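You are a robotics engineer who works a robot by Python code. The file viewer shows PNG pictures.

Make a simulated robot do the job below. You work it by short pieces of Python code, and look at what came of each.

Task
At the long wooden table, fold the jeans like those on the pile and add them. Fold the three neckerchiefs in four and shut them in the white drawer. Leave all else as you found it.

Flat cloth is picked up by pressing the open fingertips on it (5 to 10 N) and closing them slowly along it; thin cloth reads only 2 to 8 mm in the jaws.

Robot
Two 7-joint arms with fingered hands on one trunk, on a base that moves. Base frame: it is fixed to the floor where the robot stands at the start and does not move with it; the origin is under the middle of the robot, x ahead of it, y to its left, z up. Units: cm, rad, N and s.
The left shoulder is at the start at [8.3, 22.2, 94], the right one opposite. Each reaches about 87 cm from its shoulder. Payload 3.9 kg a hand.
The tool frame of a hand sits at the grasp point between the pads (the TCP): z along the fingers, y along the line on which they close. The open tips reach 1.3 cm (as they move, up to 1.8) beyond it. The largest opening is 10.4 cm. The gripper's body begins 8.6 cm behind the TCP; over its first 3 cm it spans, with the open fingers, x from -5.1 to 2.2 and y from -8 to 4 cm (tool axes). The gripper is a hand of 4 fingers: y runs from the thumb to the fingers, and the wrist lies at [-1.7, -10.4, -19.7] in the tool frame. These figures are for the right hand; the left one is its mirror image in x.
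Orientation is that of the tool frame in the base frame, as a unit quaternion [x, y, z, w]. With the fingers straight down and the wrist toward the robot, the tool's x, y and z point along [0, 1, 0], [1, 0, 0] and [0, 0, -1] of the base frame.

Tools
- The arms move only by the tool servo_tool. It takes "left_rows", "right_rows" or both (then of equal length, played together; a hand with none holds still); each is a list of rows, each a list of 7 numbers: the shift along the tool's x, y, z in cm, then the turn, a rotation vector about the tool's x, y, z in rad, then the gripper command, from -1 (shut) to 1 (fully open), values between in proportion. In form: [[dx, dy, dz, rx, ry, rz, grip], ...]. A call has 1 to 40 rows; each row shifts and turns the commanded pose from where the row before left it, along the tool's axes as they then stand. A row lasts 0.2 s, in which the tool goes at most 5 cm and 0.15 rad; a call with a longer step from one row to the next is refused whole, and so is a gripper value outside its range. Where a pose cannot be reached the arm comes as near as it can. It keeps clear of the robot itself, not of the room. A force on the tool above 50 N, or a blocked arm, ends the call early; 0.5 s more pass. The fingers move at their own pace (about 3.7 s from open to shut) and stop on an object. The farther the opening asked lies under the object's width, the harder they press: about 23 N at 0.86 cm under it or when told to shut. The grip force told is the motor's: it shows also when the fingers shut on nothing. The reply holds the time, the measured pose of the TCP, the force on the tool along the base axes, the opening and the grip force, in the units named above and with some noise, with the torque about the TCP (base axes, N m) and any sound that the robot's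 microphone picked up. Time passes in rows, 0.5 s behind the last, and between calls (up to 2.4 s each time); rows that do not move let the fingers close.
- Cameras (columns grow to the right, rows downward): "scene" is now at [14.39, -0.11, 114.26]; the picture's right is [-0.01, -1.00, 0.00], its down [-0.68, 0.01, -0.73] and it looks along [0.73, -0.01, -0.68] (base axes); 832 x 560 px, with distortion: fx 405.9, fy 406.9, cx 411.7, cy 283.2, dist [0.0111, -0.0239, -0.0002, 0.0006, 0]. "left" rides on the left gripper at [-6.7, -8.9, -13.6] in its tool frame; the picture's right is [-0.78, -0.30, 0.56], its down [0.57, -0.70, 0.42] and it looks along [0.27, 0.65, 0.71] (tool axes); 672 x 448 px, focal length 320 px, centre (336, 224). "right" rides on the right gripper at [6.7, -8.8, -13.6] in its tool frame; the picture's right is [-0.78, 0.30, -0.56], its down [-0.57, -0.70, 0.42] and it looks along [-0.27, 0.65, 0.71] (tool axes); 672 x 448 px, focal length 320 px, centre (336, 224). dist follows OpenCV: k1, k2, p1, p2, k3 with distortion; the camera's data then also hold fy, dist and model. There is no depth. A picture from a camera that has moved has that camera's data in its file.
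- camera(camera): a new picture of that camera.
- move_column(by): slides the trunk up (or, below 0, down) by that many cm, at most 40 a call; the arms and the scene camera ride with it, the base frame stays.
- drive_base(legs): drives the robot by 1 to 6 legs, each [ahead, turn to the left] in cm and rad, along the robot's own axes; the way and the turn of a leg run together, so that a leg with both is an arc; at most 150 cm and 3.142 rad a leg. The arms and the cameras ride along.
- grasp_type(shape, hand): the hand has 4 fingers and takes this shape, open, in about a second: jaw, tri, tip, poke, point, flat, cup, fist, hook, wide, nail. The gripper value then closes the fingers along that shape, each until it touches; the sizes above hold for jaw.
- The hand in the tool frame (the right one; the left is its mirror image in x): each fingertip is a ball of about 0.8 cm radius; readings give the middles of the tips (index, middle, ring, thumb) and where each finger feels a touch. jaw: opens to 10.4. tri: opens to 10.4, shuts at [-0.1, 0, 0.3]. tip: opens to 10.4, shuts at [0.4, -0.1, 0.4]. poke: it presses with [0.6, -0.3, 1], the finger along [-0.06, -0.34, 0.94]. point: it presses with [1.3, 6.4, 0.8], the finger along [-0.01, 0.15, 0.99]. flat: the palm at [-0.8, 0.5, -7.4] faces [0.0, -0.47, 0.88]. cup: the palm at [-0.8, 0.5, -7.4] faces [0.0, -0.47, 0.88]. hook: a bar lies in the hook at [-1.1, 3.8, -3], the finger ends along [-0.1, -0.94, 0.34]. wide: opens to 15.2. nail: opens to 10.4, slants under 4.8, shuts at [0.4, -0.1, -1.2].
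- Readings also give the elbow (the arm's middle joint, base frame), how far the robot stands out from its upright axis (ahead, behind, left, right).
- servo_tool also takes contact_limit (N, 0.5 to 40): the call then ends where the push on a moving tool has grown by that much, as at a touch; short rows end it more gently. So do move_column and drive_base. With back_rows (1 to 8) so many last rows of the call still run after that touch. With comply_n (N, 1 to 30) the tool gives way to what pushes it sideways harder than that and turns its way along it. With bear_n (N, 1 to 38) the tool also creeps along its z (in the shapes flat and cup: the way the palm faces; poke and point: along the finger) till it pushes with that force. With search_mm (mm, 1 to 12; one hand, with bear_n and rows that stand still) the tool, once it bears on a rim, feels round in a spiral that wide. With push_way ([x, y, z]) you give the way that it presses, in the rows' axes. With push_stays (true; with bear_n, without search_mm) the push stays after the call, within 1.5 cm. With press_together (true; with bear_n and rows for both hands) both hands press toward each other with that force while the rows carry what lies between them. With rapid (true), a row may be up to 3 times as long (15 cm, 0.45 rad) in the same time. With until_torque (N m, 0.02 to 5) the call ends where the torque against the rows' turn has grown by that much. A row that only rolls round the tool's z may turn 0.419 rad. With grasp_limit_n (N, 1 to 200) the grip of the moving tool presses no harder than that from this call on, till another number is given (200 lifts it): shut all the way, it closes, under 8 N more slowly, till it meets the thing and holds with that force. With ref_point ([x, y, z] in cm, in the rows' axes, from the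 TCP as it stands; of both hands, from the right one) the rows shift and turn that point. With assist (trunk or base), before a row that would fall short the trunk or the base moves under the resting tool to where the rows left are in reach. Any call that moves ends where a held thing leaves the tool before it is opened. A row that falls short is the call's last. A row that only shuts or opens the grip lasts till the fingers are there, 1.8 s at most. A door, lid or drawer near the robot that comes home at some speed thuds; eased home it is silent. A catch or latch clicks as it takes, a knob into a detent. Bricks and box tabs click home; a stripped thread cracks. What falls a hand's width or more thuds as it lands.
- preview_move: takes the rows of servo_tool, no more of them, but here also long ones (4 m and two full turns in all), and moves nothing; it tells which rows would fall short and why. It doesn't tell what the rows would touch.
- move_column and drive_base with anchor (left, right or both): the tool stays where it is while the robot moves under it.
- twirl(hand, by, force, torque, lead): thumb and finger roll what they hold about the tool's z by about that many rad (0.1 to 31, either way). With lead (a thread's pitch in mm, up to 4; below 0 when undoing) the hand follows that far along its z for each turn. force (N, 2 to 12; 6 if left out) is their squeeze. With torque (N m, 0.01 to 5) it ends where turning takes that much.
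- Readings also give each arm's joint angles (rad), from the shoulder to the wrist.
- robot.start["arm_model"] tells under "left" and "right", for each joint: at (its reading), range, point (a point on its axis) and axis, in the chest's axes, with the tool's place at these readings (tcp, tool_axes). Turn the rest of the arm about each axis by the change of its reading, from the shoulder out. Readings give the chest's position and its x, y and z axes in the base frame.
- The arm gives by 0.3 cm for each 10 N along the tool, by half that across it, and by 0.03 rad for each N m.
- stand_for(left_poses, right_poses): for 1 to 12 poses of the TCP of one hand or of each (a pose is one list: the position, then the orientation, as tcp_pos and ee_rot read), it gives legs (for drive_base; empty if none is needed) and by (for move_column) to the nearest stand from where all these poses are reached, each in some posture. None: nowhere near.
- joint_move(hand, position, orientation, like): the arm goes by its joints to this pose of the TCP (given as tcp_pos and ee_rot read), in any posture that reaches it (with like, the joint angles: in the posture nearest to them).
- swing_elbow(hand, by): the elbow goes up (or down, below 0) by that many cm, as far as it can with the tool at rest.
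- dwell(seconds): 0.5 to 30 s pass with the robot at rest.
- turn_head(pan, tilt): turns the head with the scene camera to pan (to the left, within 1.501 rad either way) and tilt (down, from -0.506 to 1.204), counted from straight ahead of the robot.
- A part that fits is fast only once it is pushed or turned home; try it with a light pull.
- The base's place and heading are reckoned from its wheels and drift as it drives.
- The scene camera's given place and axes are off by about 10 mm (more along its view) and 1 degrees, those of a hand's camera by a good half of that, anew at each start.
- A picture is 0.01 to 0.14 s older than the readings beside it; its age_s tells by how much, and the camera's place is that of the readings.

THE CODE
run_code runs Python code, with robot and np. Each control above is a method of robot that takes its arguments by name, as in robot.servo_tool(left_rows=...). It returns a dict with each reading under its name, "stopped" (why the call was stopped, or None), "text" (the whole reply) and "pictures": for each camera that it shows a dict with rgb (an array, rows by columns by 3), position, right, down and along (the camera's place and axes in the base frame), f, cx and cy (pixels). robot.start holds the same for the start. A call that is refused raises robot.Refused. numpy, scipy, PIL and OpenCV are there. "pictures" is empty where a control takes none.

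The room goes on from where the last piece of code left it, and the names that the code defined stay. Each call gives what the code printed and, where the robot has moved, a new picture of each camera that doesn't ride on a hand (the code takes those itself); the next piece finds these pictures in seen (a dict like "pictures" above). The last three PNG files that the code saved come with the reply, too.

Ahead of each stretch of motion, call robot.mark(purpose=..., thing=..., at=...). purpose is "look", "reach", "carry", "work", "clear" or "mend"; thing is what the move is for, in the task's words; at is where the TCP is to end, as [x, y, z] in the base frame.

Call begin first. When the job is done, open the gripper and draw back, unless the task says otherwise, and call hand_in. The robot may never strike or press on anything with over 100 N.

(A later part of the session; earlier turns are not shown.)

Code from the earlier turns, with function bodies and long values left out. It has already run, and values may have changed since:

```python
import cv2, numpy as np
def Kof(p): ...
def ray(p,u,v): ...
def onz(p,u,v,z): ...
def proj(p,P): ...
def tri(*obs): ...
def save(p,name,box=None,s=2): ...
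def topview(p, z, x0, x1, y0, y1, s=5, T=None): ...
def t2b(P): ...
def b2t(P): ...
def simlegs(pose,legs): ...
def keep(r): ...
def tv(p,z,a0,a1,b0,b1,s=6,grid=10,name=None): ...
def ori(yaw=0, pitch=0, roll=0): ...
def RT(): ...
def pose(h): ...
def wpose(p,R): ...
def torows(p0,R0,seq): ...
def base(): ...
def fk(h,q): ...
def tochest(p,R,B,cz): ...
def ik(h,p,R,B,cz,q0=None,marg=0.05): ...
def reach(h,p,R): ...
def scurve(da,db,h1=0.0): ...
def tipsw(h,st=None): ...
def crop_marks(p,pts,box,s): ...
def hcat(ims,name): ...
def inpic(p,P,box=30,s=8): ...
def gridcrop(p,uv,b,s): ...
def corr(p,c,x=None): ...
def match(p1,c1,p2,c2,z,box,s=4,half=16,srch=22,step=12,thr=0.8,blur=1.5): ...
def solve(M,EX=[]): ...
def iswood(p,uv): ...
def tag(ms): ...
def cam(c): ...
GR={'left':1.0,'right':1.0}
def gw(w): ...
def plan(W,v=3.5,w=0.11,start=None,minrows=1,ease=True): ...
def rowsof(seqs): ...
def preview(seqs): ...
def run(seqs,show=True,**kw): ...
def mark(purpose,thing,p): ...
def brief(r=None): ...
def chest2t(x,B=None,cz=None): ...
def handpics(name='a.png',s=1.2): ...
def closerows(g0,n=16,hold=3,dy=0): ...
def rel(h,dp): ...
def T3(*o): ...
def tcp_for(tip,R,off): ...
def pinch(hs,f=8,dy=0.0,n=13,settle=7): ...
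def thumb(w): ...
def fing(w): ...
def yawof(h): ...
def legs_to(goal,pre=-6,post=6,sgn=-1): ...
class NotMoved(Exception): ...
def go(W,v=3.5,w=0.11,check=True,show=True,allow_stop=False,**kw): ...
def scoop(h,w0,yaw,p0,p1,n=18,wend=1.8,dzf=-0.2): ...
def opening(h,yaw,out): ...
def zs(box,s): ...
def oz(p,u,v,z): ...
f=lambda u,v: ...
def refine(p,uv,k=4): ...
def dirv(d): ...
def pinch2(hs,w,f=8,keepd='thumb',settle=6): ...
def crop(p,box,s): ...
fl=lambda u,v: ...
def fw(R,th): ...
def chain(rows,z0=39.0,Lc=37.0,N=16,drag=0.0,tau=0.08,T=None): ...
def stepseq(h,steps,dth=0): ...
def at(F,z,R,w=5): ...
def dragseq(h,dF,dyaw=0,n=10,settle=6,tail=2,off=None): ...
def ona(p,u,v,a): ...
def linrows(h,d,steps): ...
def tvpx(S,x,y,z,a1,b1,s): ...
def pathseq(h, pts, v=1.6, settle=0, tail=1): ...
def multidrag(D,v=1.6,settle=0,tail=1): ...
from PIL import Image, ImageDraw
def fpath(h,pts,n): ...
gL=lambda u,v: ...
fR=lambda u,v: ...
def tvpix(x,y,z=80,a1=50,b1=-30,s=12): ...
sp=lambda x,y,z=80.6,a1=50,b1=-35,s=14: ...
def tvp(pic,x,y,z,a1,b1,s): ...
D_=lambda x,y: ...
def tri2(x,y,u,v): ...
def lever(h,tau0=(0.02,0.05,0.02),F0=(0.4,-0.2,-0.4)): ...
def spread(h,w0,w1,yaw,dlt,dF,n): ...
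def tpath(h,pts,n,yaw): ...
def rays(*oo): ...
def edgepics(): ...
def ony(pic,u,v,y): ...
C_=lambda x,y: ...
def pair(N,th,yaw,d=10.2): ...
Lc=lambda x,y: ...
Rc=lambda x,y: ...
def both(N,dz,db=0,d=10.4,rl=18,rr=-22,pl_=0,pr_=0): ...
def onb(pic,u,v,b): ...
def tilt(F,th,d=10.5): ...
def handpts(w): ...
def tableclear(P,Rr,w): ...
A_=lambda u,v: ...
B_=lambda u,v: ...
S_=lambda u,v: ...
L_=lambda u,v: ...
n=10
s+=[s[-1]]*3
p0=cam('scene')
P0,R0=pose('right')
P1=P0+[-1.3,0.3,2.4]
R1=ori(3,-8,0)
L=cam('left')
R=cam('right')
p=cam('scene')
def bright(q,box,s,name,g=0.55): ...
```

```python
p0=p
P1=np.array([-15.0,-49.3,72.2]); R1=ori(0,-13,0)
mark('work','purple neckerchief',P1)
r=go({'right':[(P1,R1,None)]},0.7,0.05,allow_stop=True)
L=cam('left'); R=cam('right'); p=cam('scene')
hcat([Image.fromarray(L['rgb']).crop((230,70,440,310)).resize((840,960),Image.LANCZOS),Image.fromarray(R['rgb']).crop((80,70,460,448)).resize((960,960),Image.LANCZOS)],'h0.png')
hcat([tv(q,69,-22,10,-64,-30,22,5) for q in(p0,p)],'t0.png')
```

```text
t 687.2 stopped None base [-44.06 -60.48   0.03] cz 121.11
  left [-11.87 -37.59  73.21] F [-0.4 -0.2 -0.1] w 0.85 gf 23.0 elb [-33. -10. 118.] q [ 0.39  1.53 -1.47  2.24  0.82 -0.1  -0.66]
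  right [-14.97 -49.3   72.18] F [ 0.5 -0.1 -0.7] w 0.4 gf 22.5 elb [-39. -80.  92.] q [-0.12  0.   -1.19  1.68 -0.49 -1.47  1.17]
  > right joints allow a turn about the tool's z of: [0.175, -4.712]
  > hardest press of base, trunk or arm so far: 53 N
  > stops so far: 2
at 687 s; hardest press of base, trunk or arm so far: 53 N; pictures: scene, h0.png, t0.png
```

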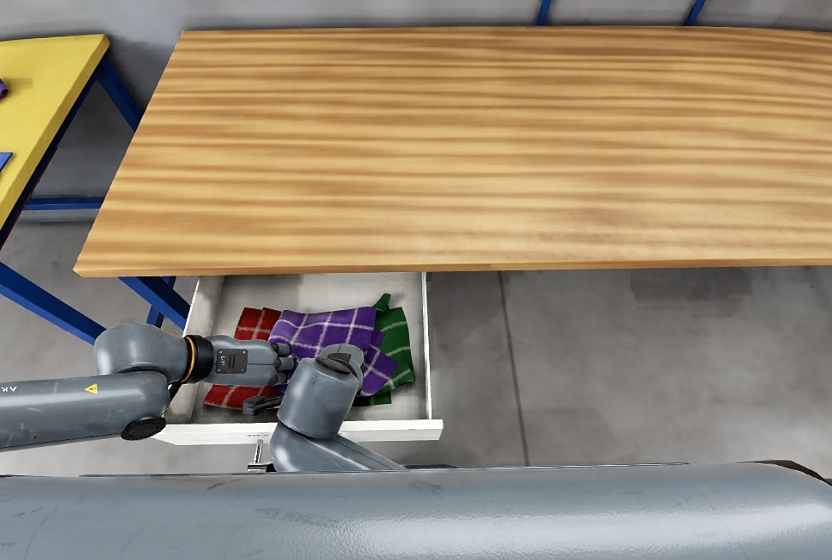

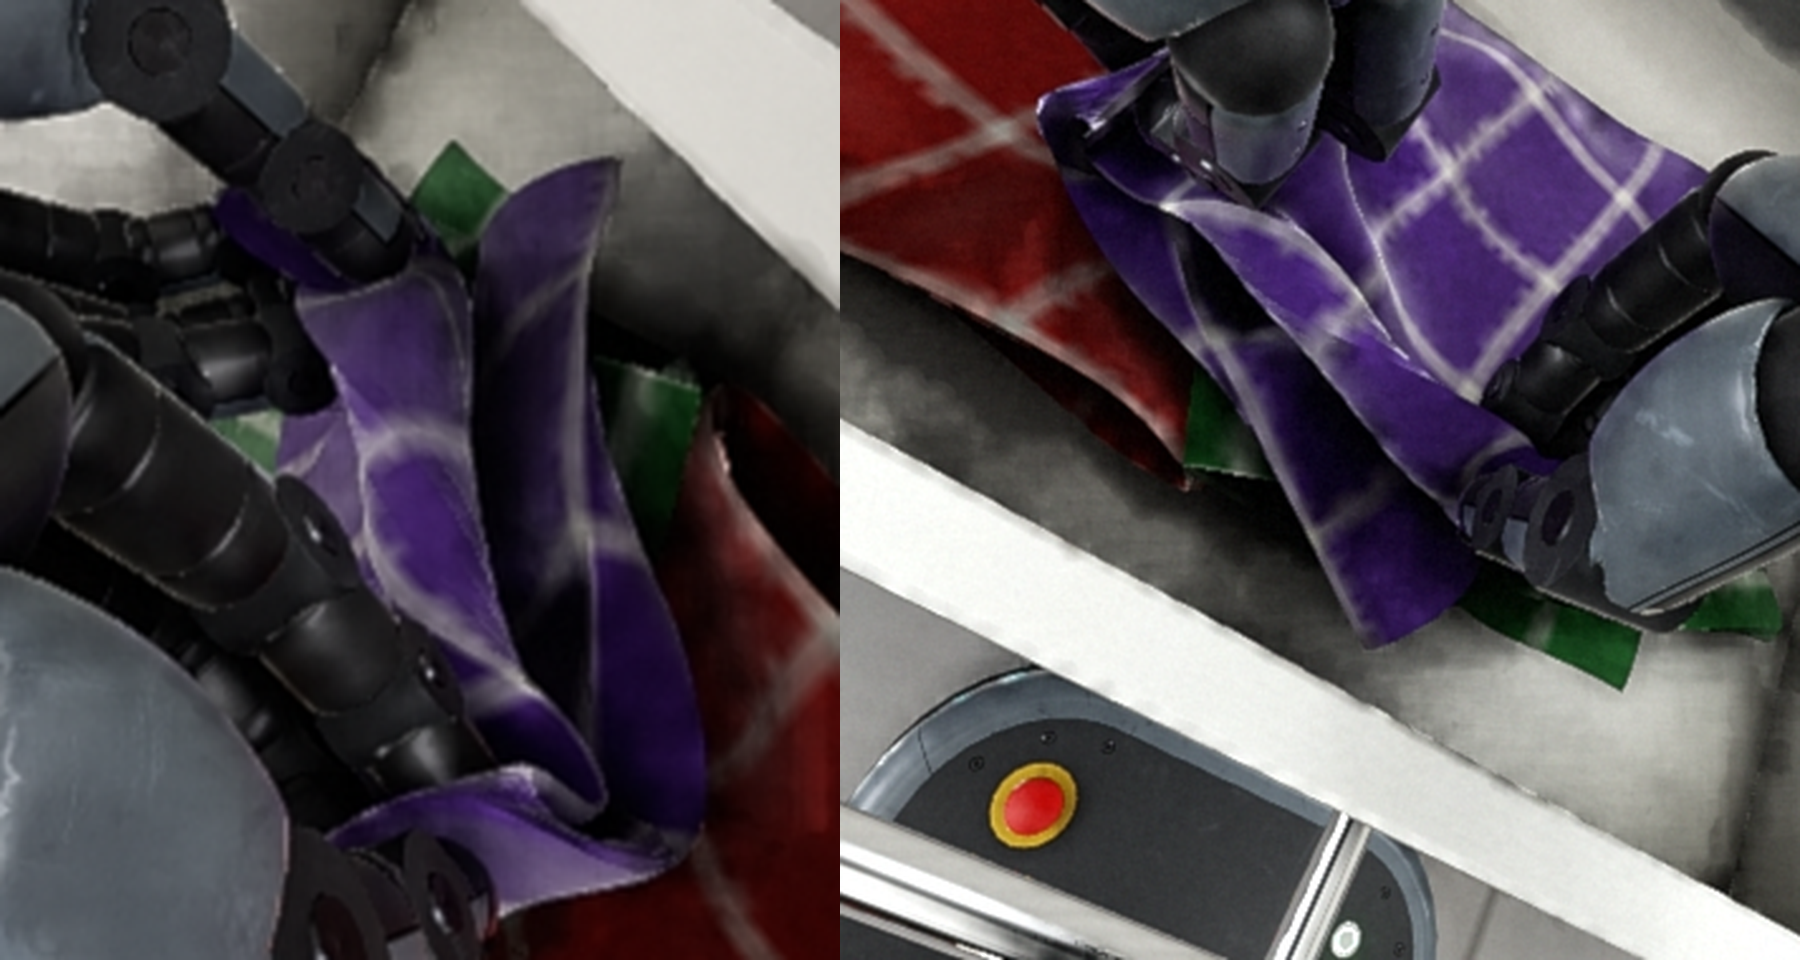

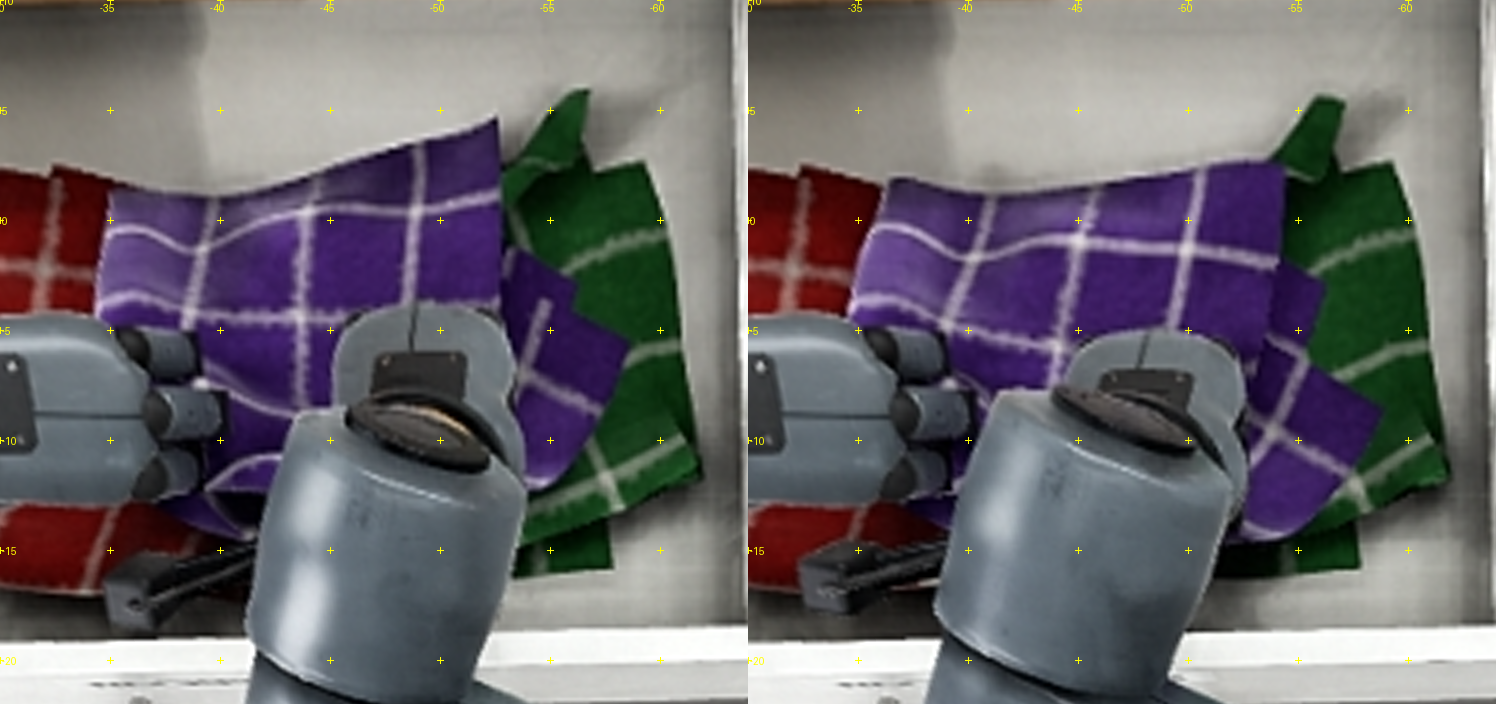

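```python
p0=p
Pb=np.array([-11.7,-50.3,69.25]); Rb=ori(6,-2,0)
mark('mend','purple neckerchief',Pb)
r=go({'right':[((-13.4,-49.9,70.9),ori(3,-8,0),None),(Pb,Rb,None)]},0.8,0.05,allow_stop=True,show=False)
p1=cam('scene')
n=10; s=[]
for i in range(1,n+1):
    t=i/n; s.append((Pb+np.array([2.2*t,0.2*t,-0.15*min(1,2*t)]),Rb,gw(5.2*t)))
s+=[s[-1]]*2
r=run({'right':s})
L=cam('left'); R=cam('right'); p=cam('scene')
hcat([Image.fromarray(L['rgb']).crop((230,70,440,310)).resize((840,960),Image.LANCZOS),Image.fromarray(R['rgb']).crop((80,70,460,448)).resize((960,960),Image.LANCZOS)],'h0.png')
hcat([tv(q,69,-22,10,-64,-30,22,5) for q in(p1,p)],'t0.png')
```

```text
t 691.6 stopped None base [-44.06 -60.48   0.03] cz 121.11
  left [-11.86 -37.59  73.21] F [-0.3 -0.3  0. ] w 0.85 gf 23.0 elb [-33. -10. 118.] q [ 0.39  1.53 -1.47  2.24  0.82 -0.1  -0.66]
  right [ -9.47 -50.14  69.01] F [ 0.1 -0.2 -0.5] w 5.0 gf 0.0 elb [-36. -82.  92.] q [-0.03  0.08 -1.18  1.56 -0.56 -1.22  1.22]
  > left_mean force: [-0.21, -0.42, -0.04]
  > right_mean force: [0.22, -0.05, -0.61]
  > right joints allow a turn about the tool's z of: [0.349, -4.189]
  > hardest press of base, trunk or arm so far: 53 N
  > stops so far: 2
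at 692 s; hardest press of base, trunk or arm so far: 53 N; pictures: scene, h0.png, t0.png
```

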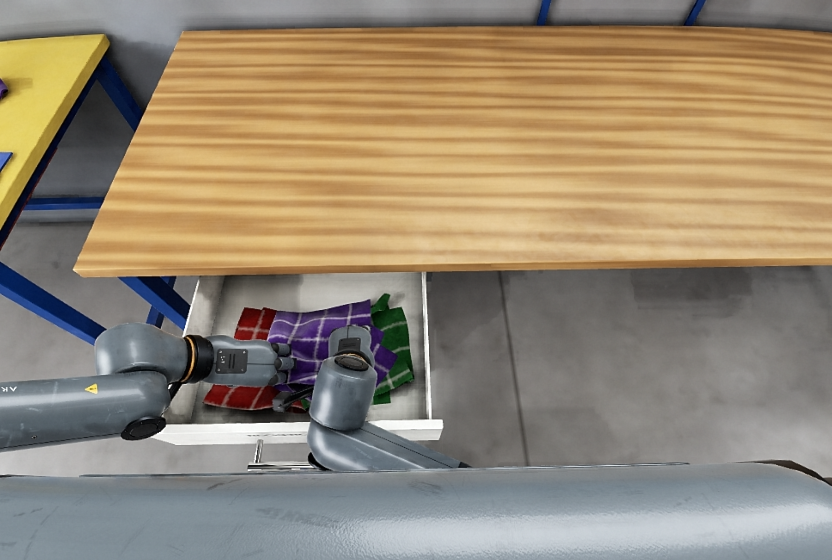

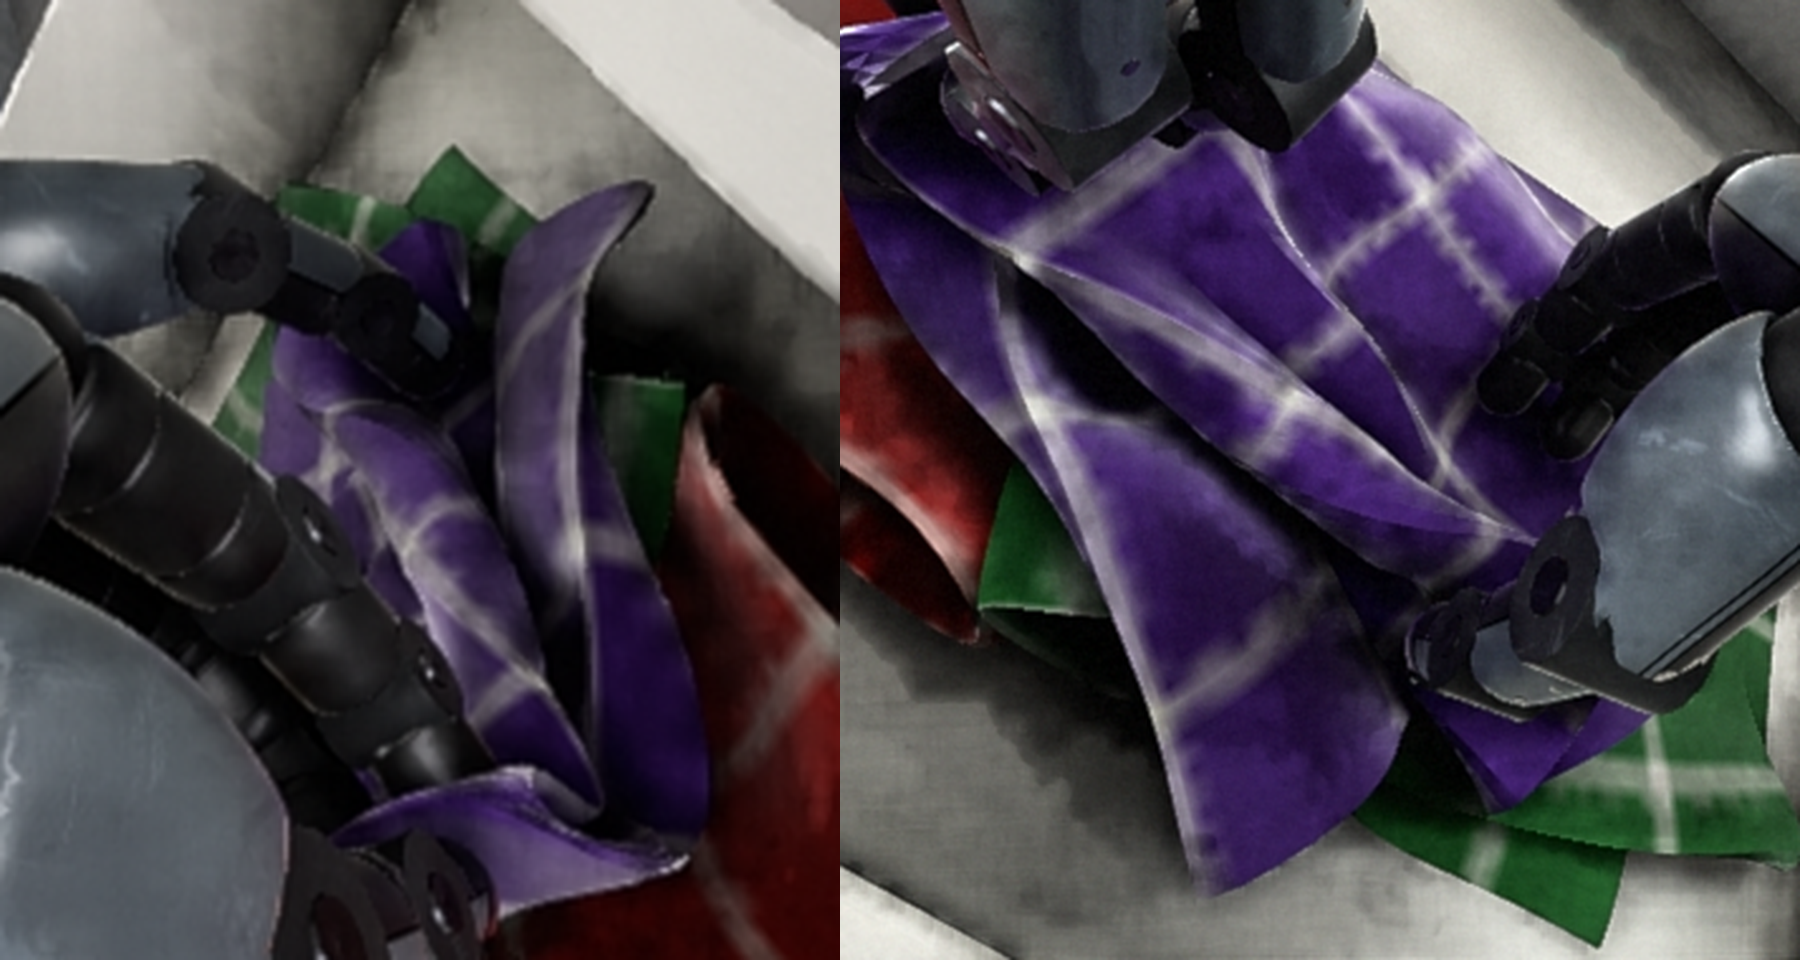

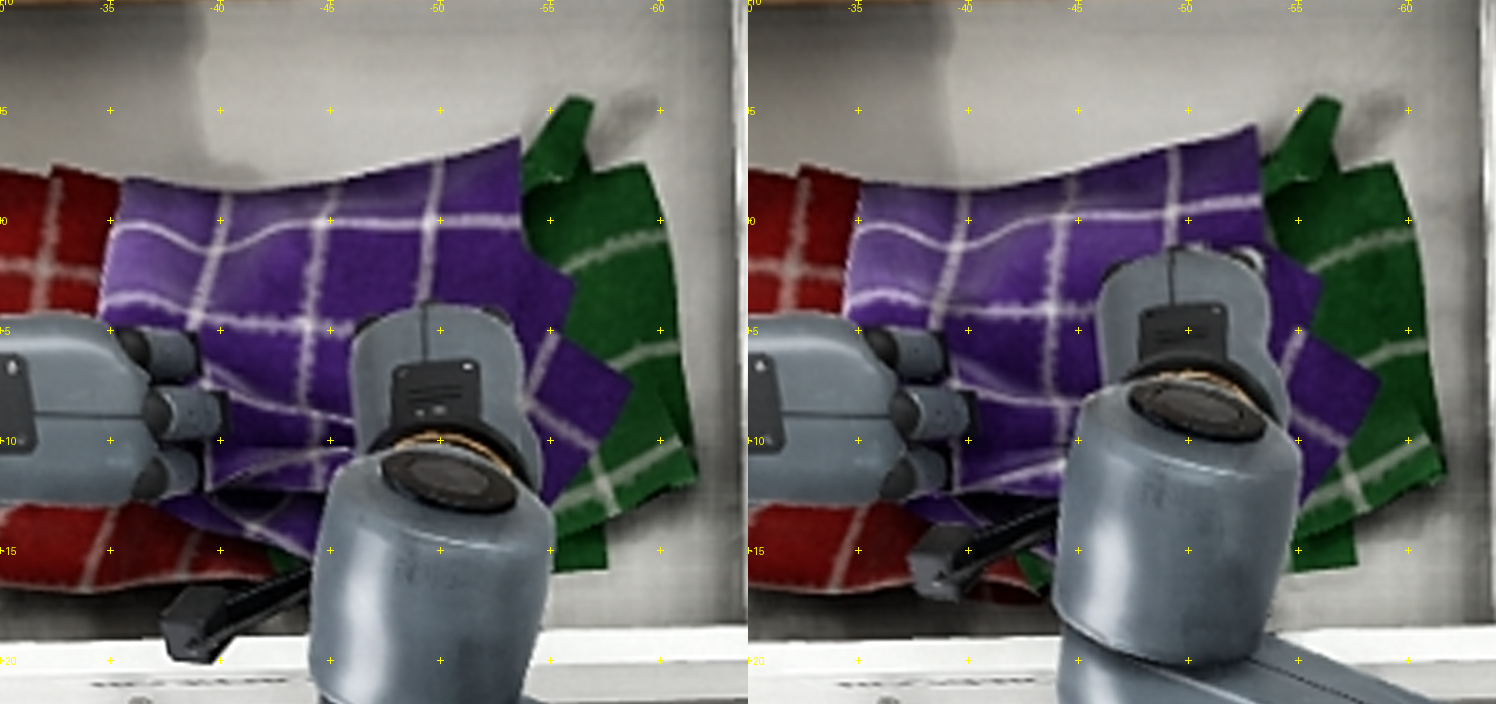

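```python
mark('mend','purple neckerchief',(-9,-48.5,77))
r=go({'right':[((-9.6,-50.1,72.5),Rb,None),((-8.0,-50.5,77.5),ori(14,-2,0),None)]},1.5,0.06,allow_stop=True)
L=cam('left'); R=cam('right'); p=cam('scene')
bright(L,(230,70,440,310),4,'l0.png',0.7); bright(R,(80,70,460,448),3,'r0.png',0.7)
save(p,'s0.png',(250,275,430,425),6)
```

```text
t 693.5 stopped None base [-44.06 -60.48   0.03] cz 121.12
  left [-11.86 -37.6   73.19] F [-0.5 -0.3 -0.2] w 0.85 gf 23.4 elb [-33. -10. 118.] q [ 0.38  1.53 -1.47  2.24  0.82 -0.1  -0.66]
  right [ -8.03 -50.54  77.54] F [ 0.1 -0.1 -0.8] w 5.0 gf 0.2 elb [-34. -84.  92.] q [ 0.05  0.14 -1.17  1.84 -0.41 -1.38  0.99]
  > right joints allow a turn about the tool's z of: [0.524, -4.538]
  > hardest press of base, trunk or arm so far: 53 N
  > stops so far: 2
at 693 s; hardest press of base, trunk or arm so far: 53 N; pictures: scene, l0.png, r0.png, s0.png
```

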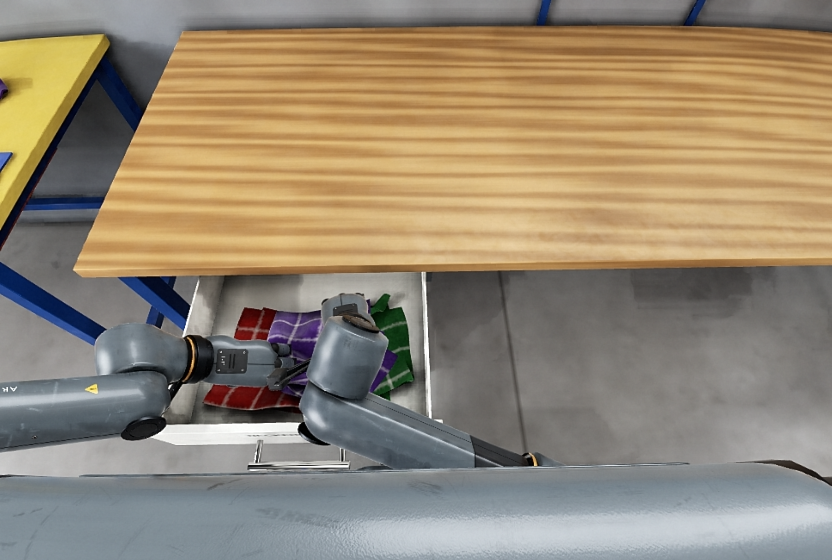

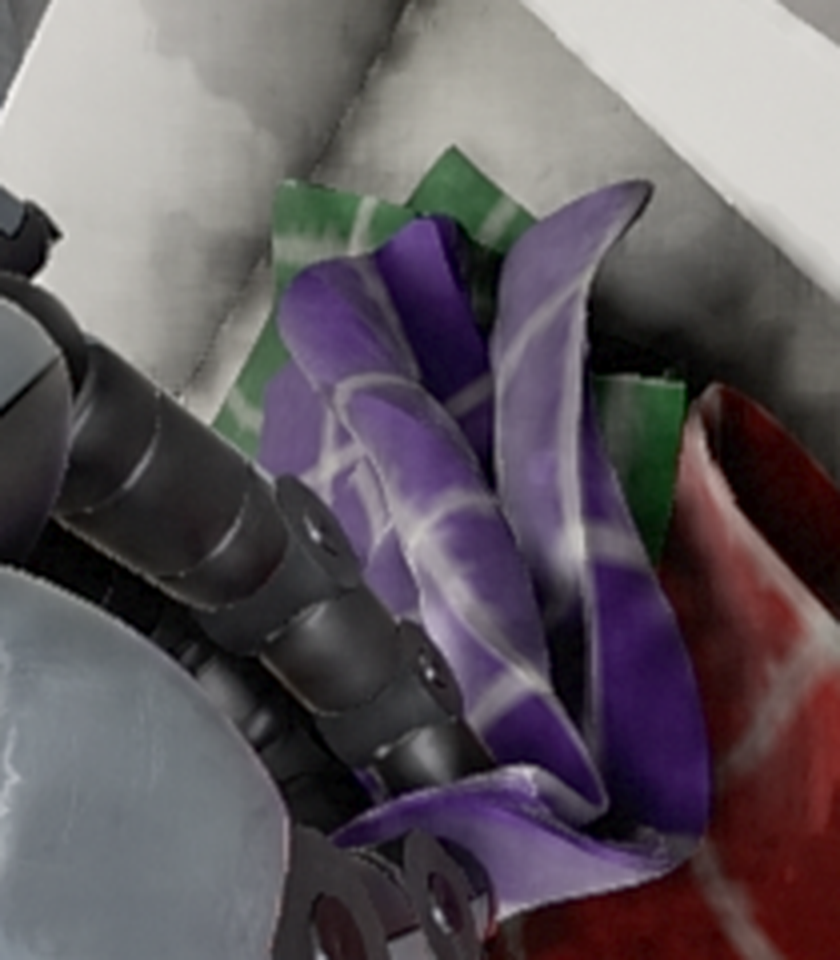

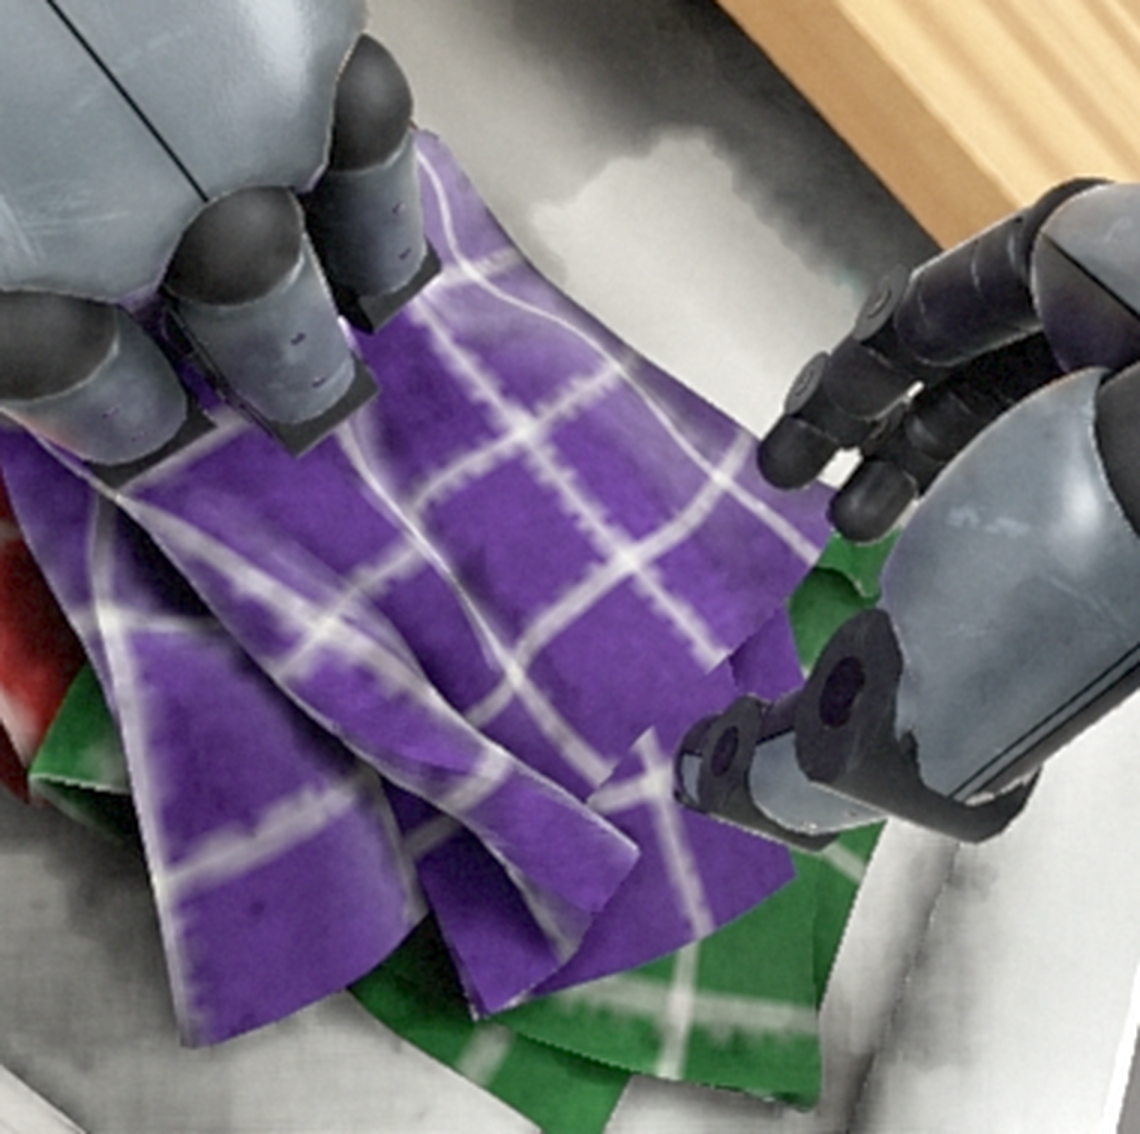

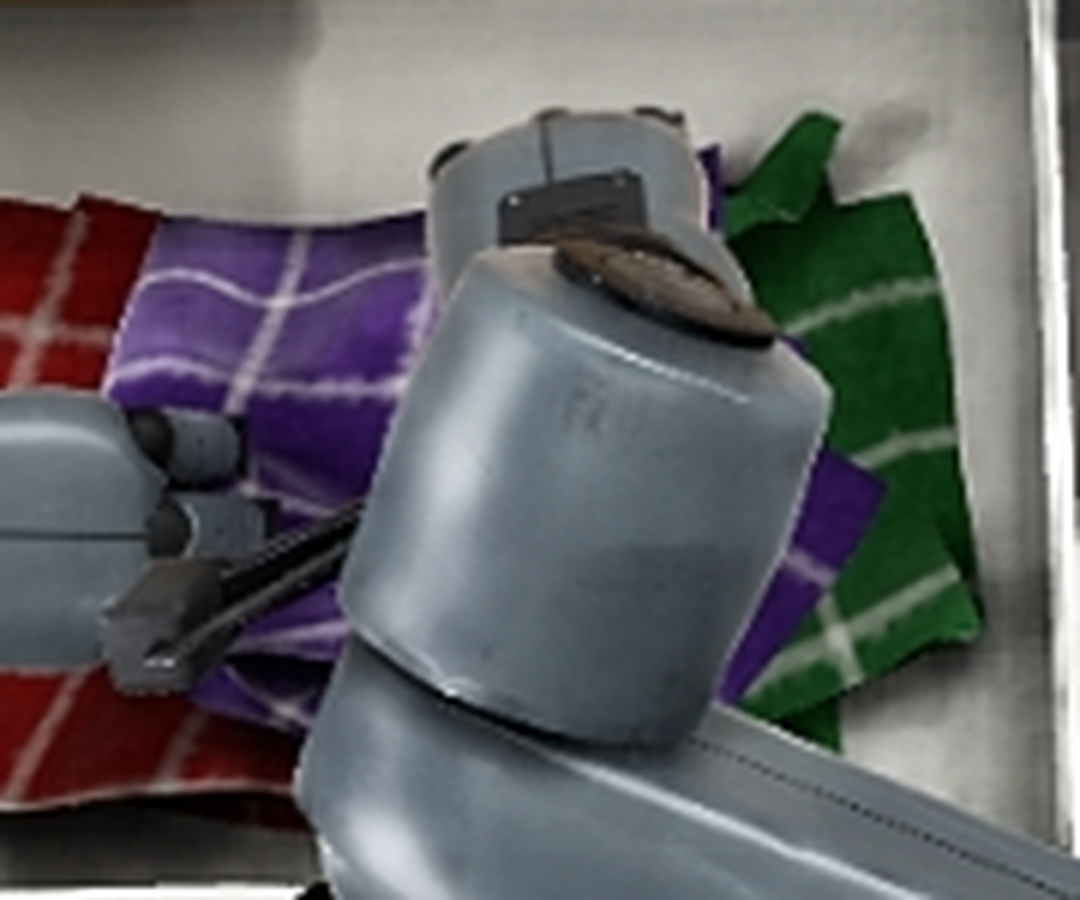

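```python
R_=lambda u,v:(R,80+u/3,70+v/3); L_=lambda u,v:(L,230+u/4,70+v/4); S_=lambda u,v:(p,250+u/6,275+v/6)
for n,a_,b_ in[('L3 corner',R_(795,875),S_(885,485)),('L3 l4 end',R_(707,935),S_(832,580)),('pleat fold',R_(480,1015),L_(440,216)),('top tube end',R_(600,905),L_(320,262)),('top c3 crest',R_(500,765),L_(345,388)),('low end',R_(190,1047),L_(650,183)),('low c3',R_(165,882),L_(583,275)),('G top end',R_(812,1108),S_(978,635)),('G x',R_(685,1015),S_(835,630)),('G c edge',R_(670,1078),S_(858,685))]:
    X,e=T3(a_,b_); print(n,X.round(1),e)
print('L3 x',oz(*R_(657,785),68.3).round(1),'L3 far edge',oz(*R_(645,730),68.3).round(1),'L1 l2 end',oz(*R_(600,780),68.6).round(1),'L1 l3 end',oz(*R_(715,665),68.6).round(1))
tv(R,68.4,-22,4,-64,-42,40,2,'t0.png')
```

```text
L3 corner [ -6.6 -58.7  66.7] [0.05, 0.05]
L3 l4 end [ -9.7 -57.2  67. ] [0.06, 0.06]
pleat fold [-15.3 -52.7  69.6] [0.13, 0.13]
top tube end [-12.9 -52.9  71.4] [0.37, 0.37]
top c3 crest [-12.2 -49.3  71.3] [0.28, 0.28]
low end [-18.7 -48.8  68.6] [0.17, 0.17]
low c3 [-17.3 -46.3  70.6] [0.16, 0.16]
G top end [-11.5 -61.6  68. ] [0.11, 0.11]
G x [-11.7 -57.4  68. ] [0.21, 0.21]
G c edge [-13.  -58.1  67.5] [0.03, 0.03]
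L3 x [ -8.4 -53.2  68.3] L3 far edge [ -7.6 -52.   68.3] L1 l2 end [ -9.5 -51.8  68.6] L1 l3 end [ -4.8 -52.4  68.6]
at 693 s; hardest press of base, trunk or arm so far: 53 N; pictures: t0.png
```

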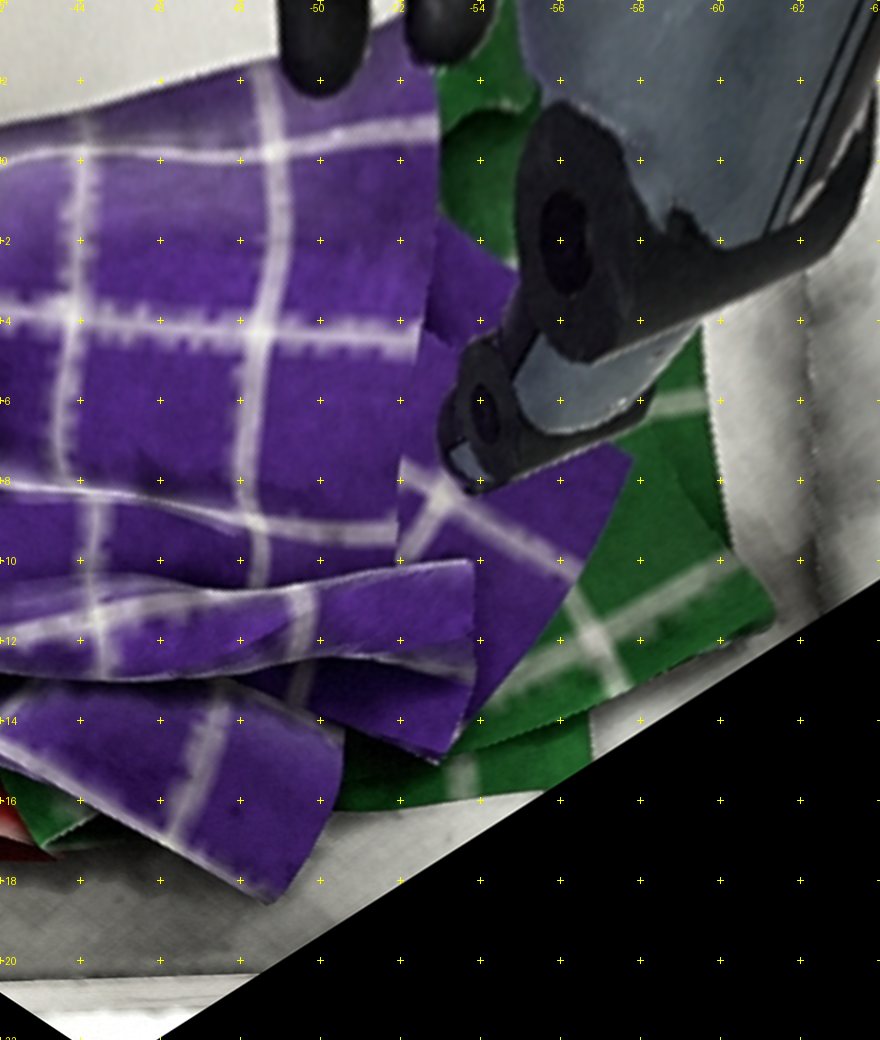

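```python
w0=2.5; dl=-0.05
Rs_=ori(12,np.degrees(np.arcsin((dl+0.11+0.01*w0)/(w0+1.63))),0)
Tq=np.array([-12.2,-57.3,67.7]); Ps=Tq-Rs_.apply(thumb(w0)); print(Ps.round(2),(Ps+Rs_.apply(fing(w0))).round(2))
mark('mend','purple neckerchief',Ps)
r=go({'right':[(Ps+[0.4,0.6,6],Rs_,gw(w0)),(Ps+[0,0,1.6],Rs_,gw(w0))]},1.8,0.06,show=False)
R=cam('right'); bright(R,(130,120,460,448),3,'r1.png',0.7)
r=go({'right':[(Ps+[0,0,-0.6],Rs_,None)]},0.5,0.06,contact_limit=3)
print(lever('right'),[b2t(t).round(2) for t in tipsw('right')])
R=cam('right'); bright(R,(130,120,460,448),3,'r0.png',0.7)
```

```text
[-10.15 -56.86  68.01] [ -8.16 -56.44  67.68]
t 697.4 stopped stopped in row 6 (right hand): the force on the tool changed by as much as was asked; the commanded pose now lies on the row's line, as far along as the tool got base [-44.06 -60.48   0.03] cz 121.12
  left [-11.88 -37.61  73.21] F [-0.6 -0.3 -0.1] w 0.85 gf 23.0 elb [-33. -10. 118.] q [ 0.39  1.53 -1.47  2.24  0.82 -0.1  -0.66]
  right [-10.1  -56.75  68.15] F [ 0.5 -0.2  0.6] w 2.5 gf 0.0 elb [-38. -90.  93.] q [-0.09  0.34 -1.17  1.74 -0.57 -1.06  1.19]
  > right joints allow a turn about the tool's z of: [0.873, -1.571]
  > hardest press of base, trunk or arm so far: 53 N
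  > stops so far: 2
  > stopped in row 6 (right hand): the force on the tool changed by as much as was asked; the commanded pose now lies on the row's line, as far along as the tool got
{'F': array([ 0.1, -0. ,  1. ]), 'tau': array([-0.02, -0.04, -0.02]), 'da': 4.1, 'db': -1.6} [array([ -8.35, -55.51,  67.84]), array([ -7.91, -57.37,  67.76]), array([ -7.43, -59.31,  68.2 ]), array([-12.18, -57.13,  67.85])]
at 697 s; hardest press of base, trunk or arm so far: 53 N; pictures: scene, r1.png, r0.png
```

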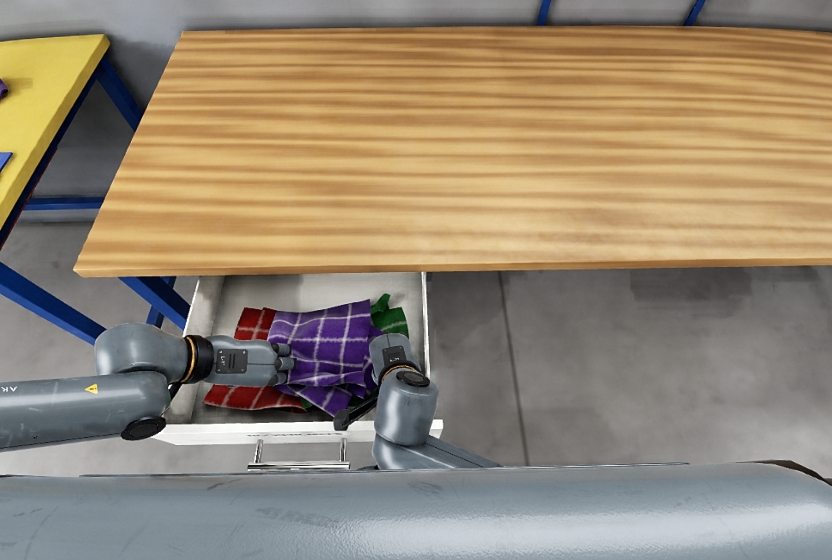

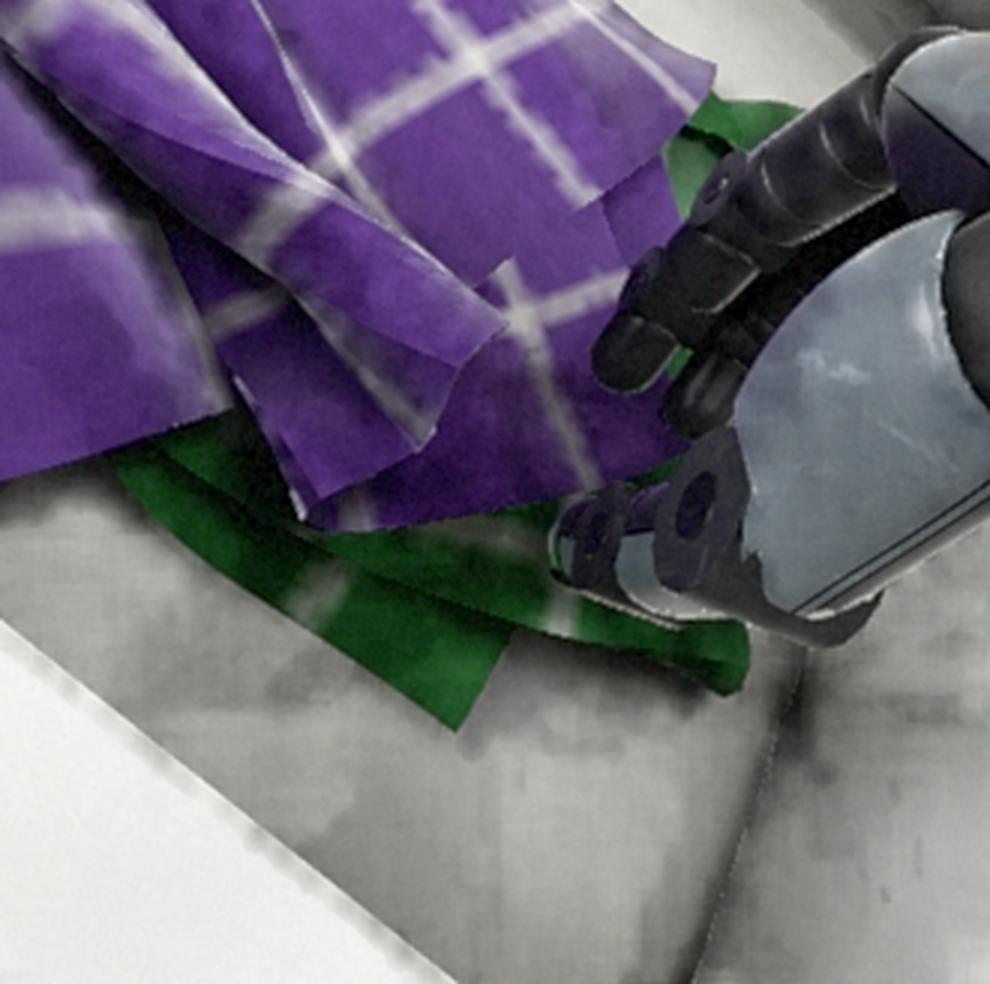

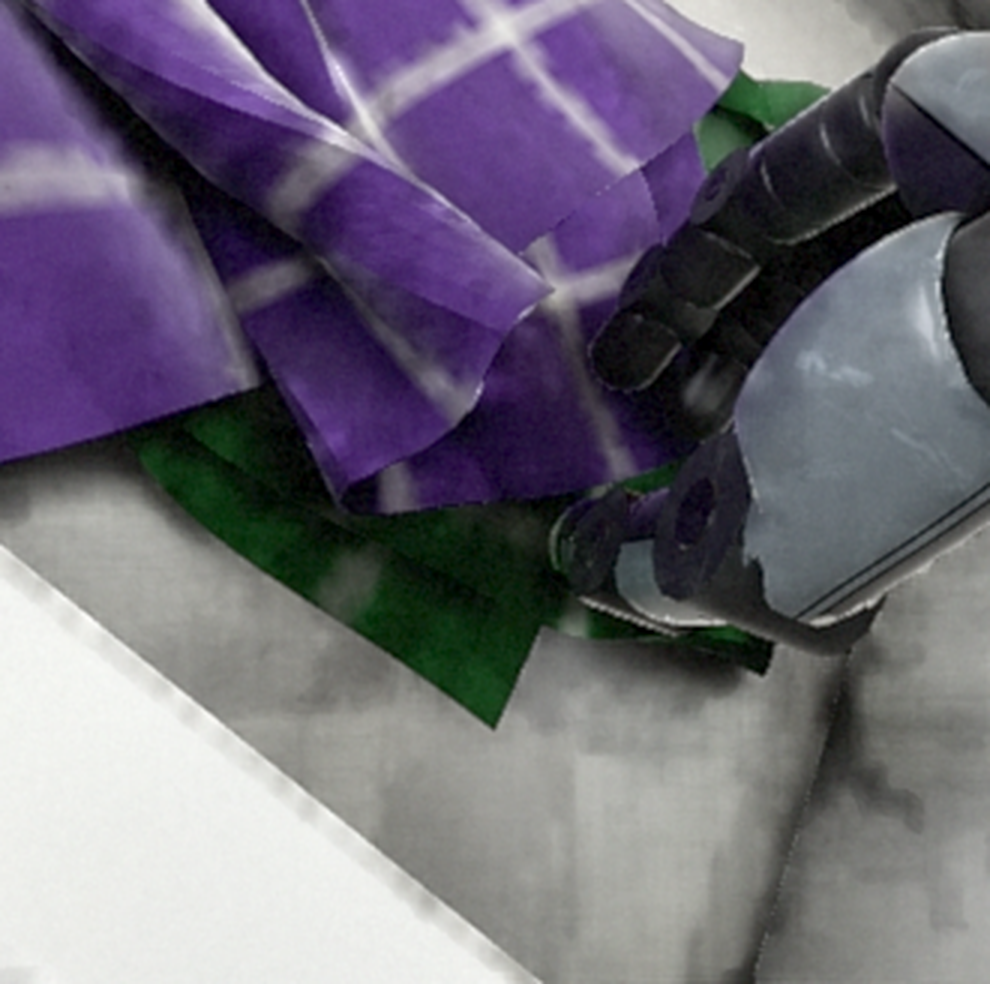

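```python
p0=cam('scene')
s=tpath('right',[(6.4,-0.05)],[10],12)
P0,R0=pose('right'); s=[(P0,R0,GR['right'])]*3+s+[s[-1]]
mark('mend','purple neckerchief',s[-1][0])
r=run({'right':s},bear_n=7)
print(lever('right'),[b2t(t).round(2) for t in tipsw('right')])
R=cam('right'); bright(R,(100,80,460,448),3,'r0.png',0.7); p=cam('scene')
hcat([tv(q,69,-22,10,-64,-30,22,5) for q in(p0,p)],'t0.png')
```

```text
t 700.7 stopped None base [-44.06 -60.48   0.03] cz 121.13
  left [-11.9  -37.59  73.23] F [-0.4 -0.4  0. ] w 0.85 gf 23.2 elb [-33. -10. 118.] q [ 0.39  1.53 -1.47  2.24  0.82 -0.1  -0.66]
  right [ -8.16 -56.31  68.02] F [-0.4  0.6  7.2] w 6.92 gf 0.0 elb [-37. -89.  93.] q [-0.04  0.3  -1.14  1.7  -0.53 -1.06  1.16]
  > right joints allow a turn about the tool's z of: [0.873, -1.571]
  > hardest press of base, trunk or arm so far: 53 N
  > stops so far: 2
{'F': array([-0.8,  0.8,  7.6]), 'tau': array([-0.05,  0.15, -0.04]), 'da': -2.0, 'db': -0.7} [array([ -4.53, -54.47,  67.73]), array([ -3.77, -56.51,  67.75]), array([ -3.6 , -58.71,  68.08]), array([-12.57, -57.24,  67.59])]
at 701 s; hardest press of base, trunk or arm so far: 53 N; pictures: scene, r0.png, t0.png
```

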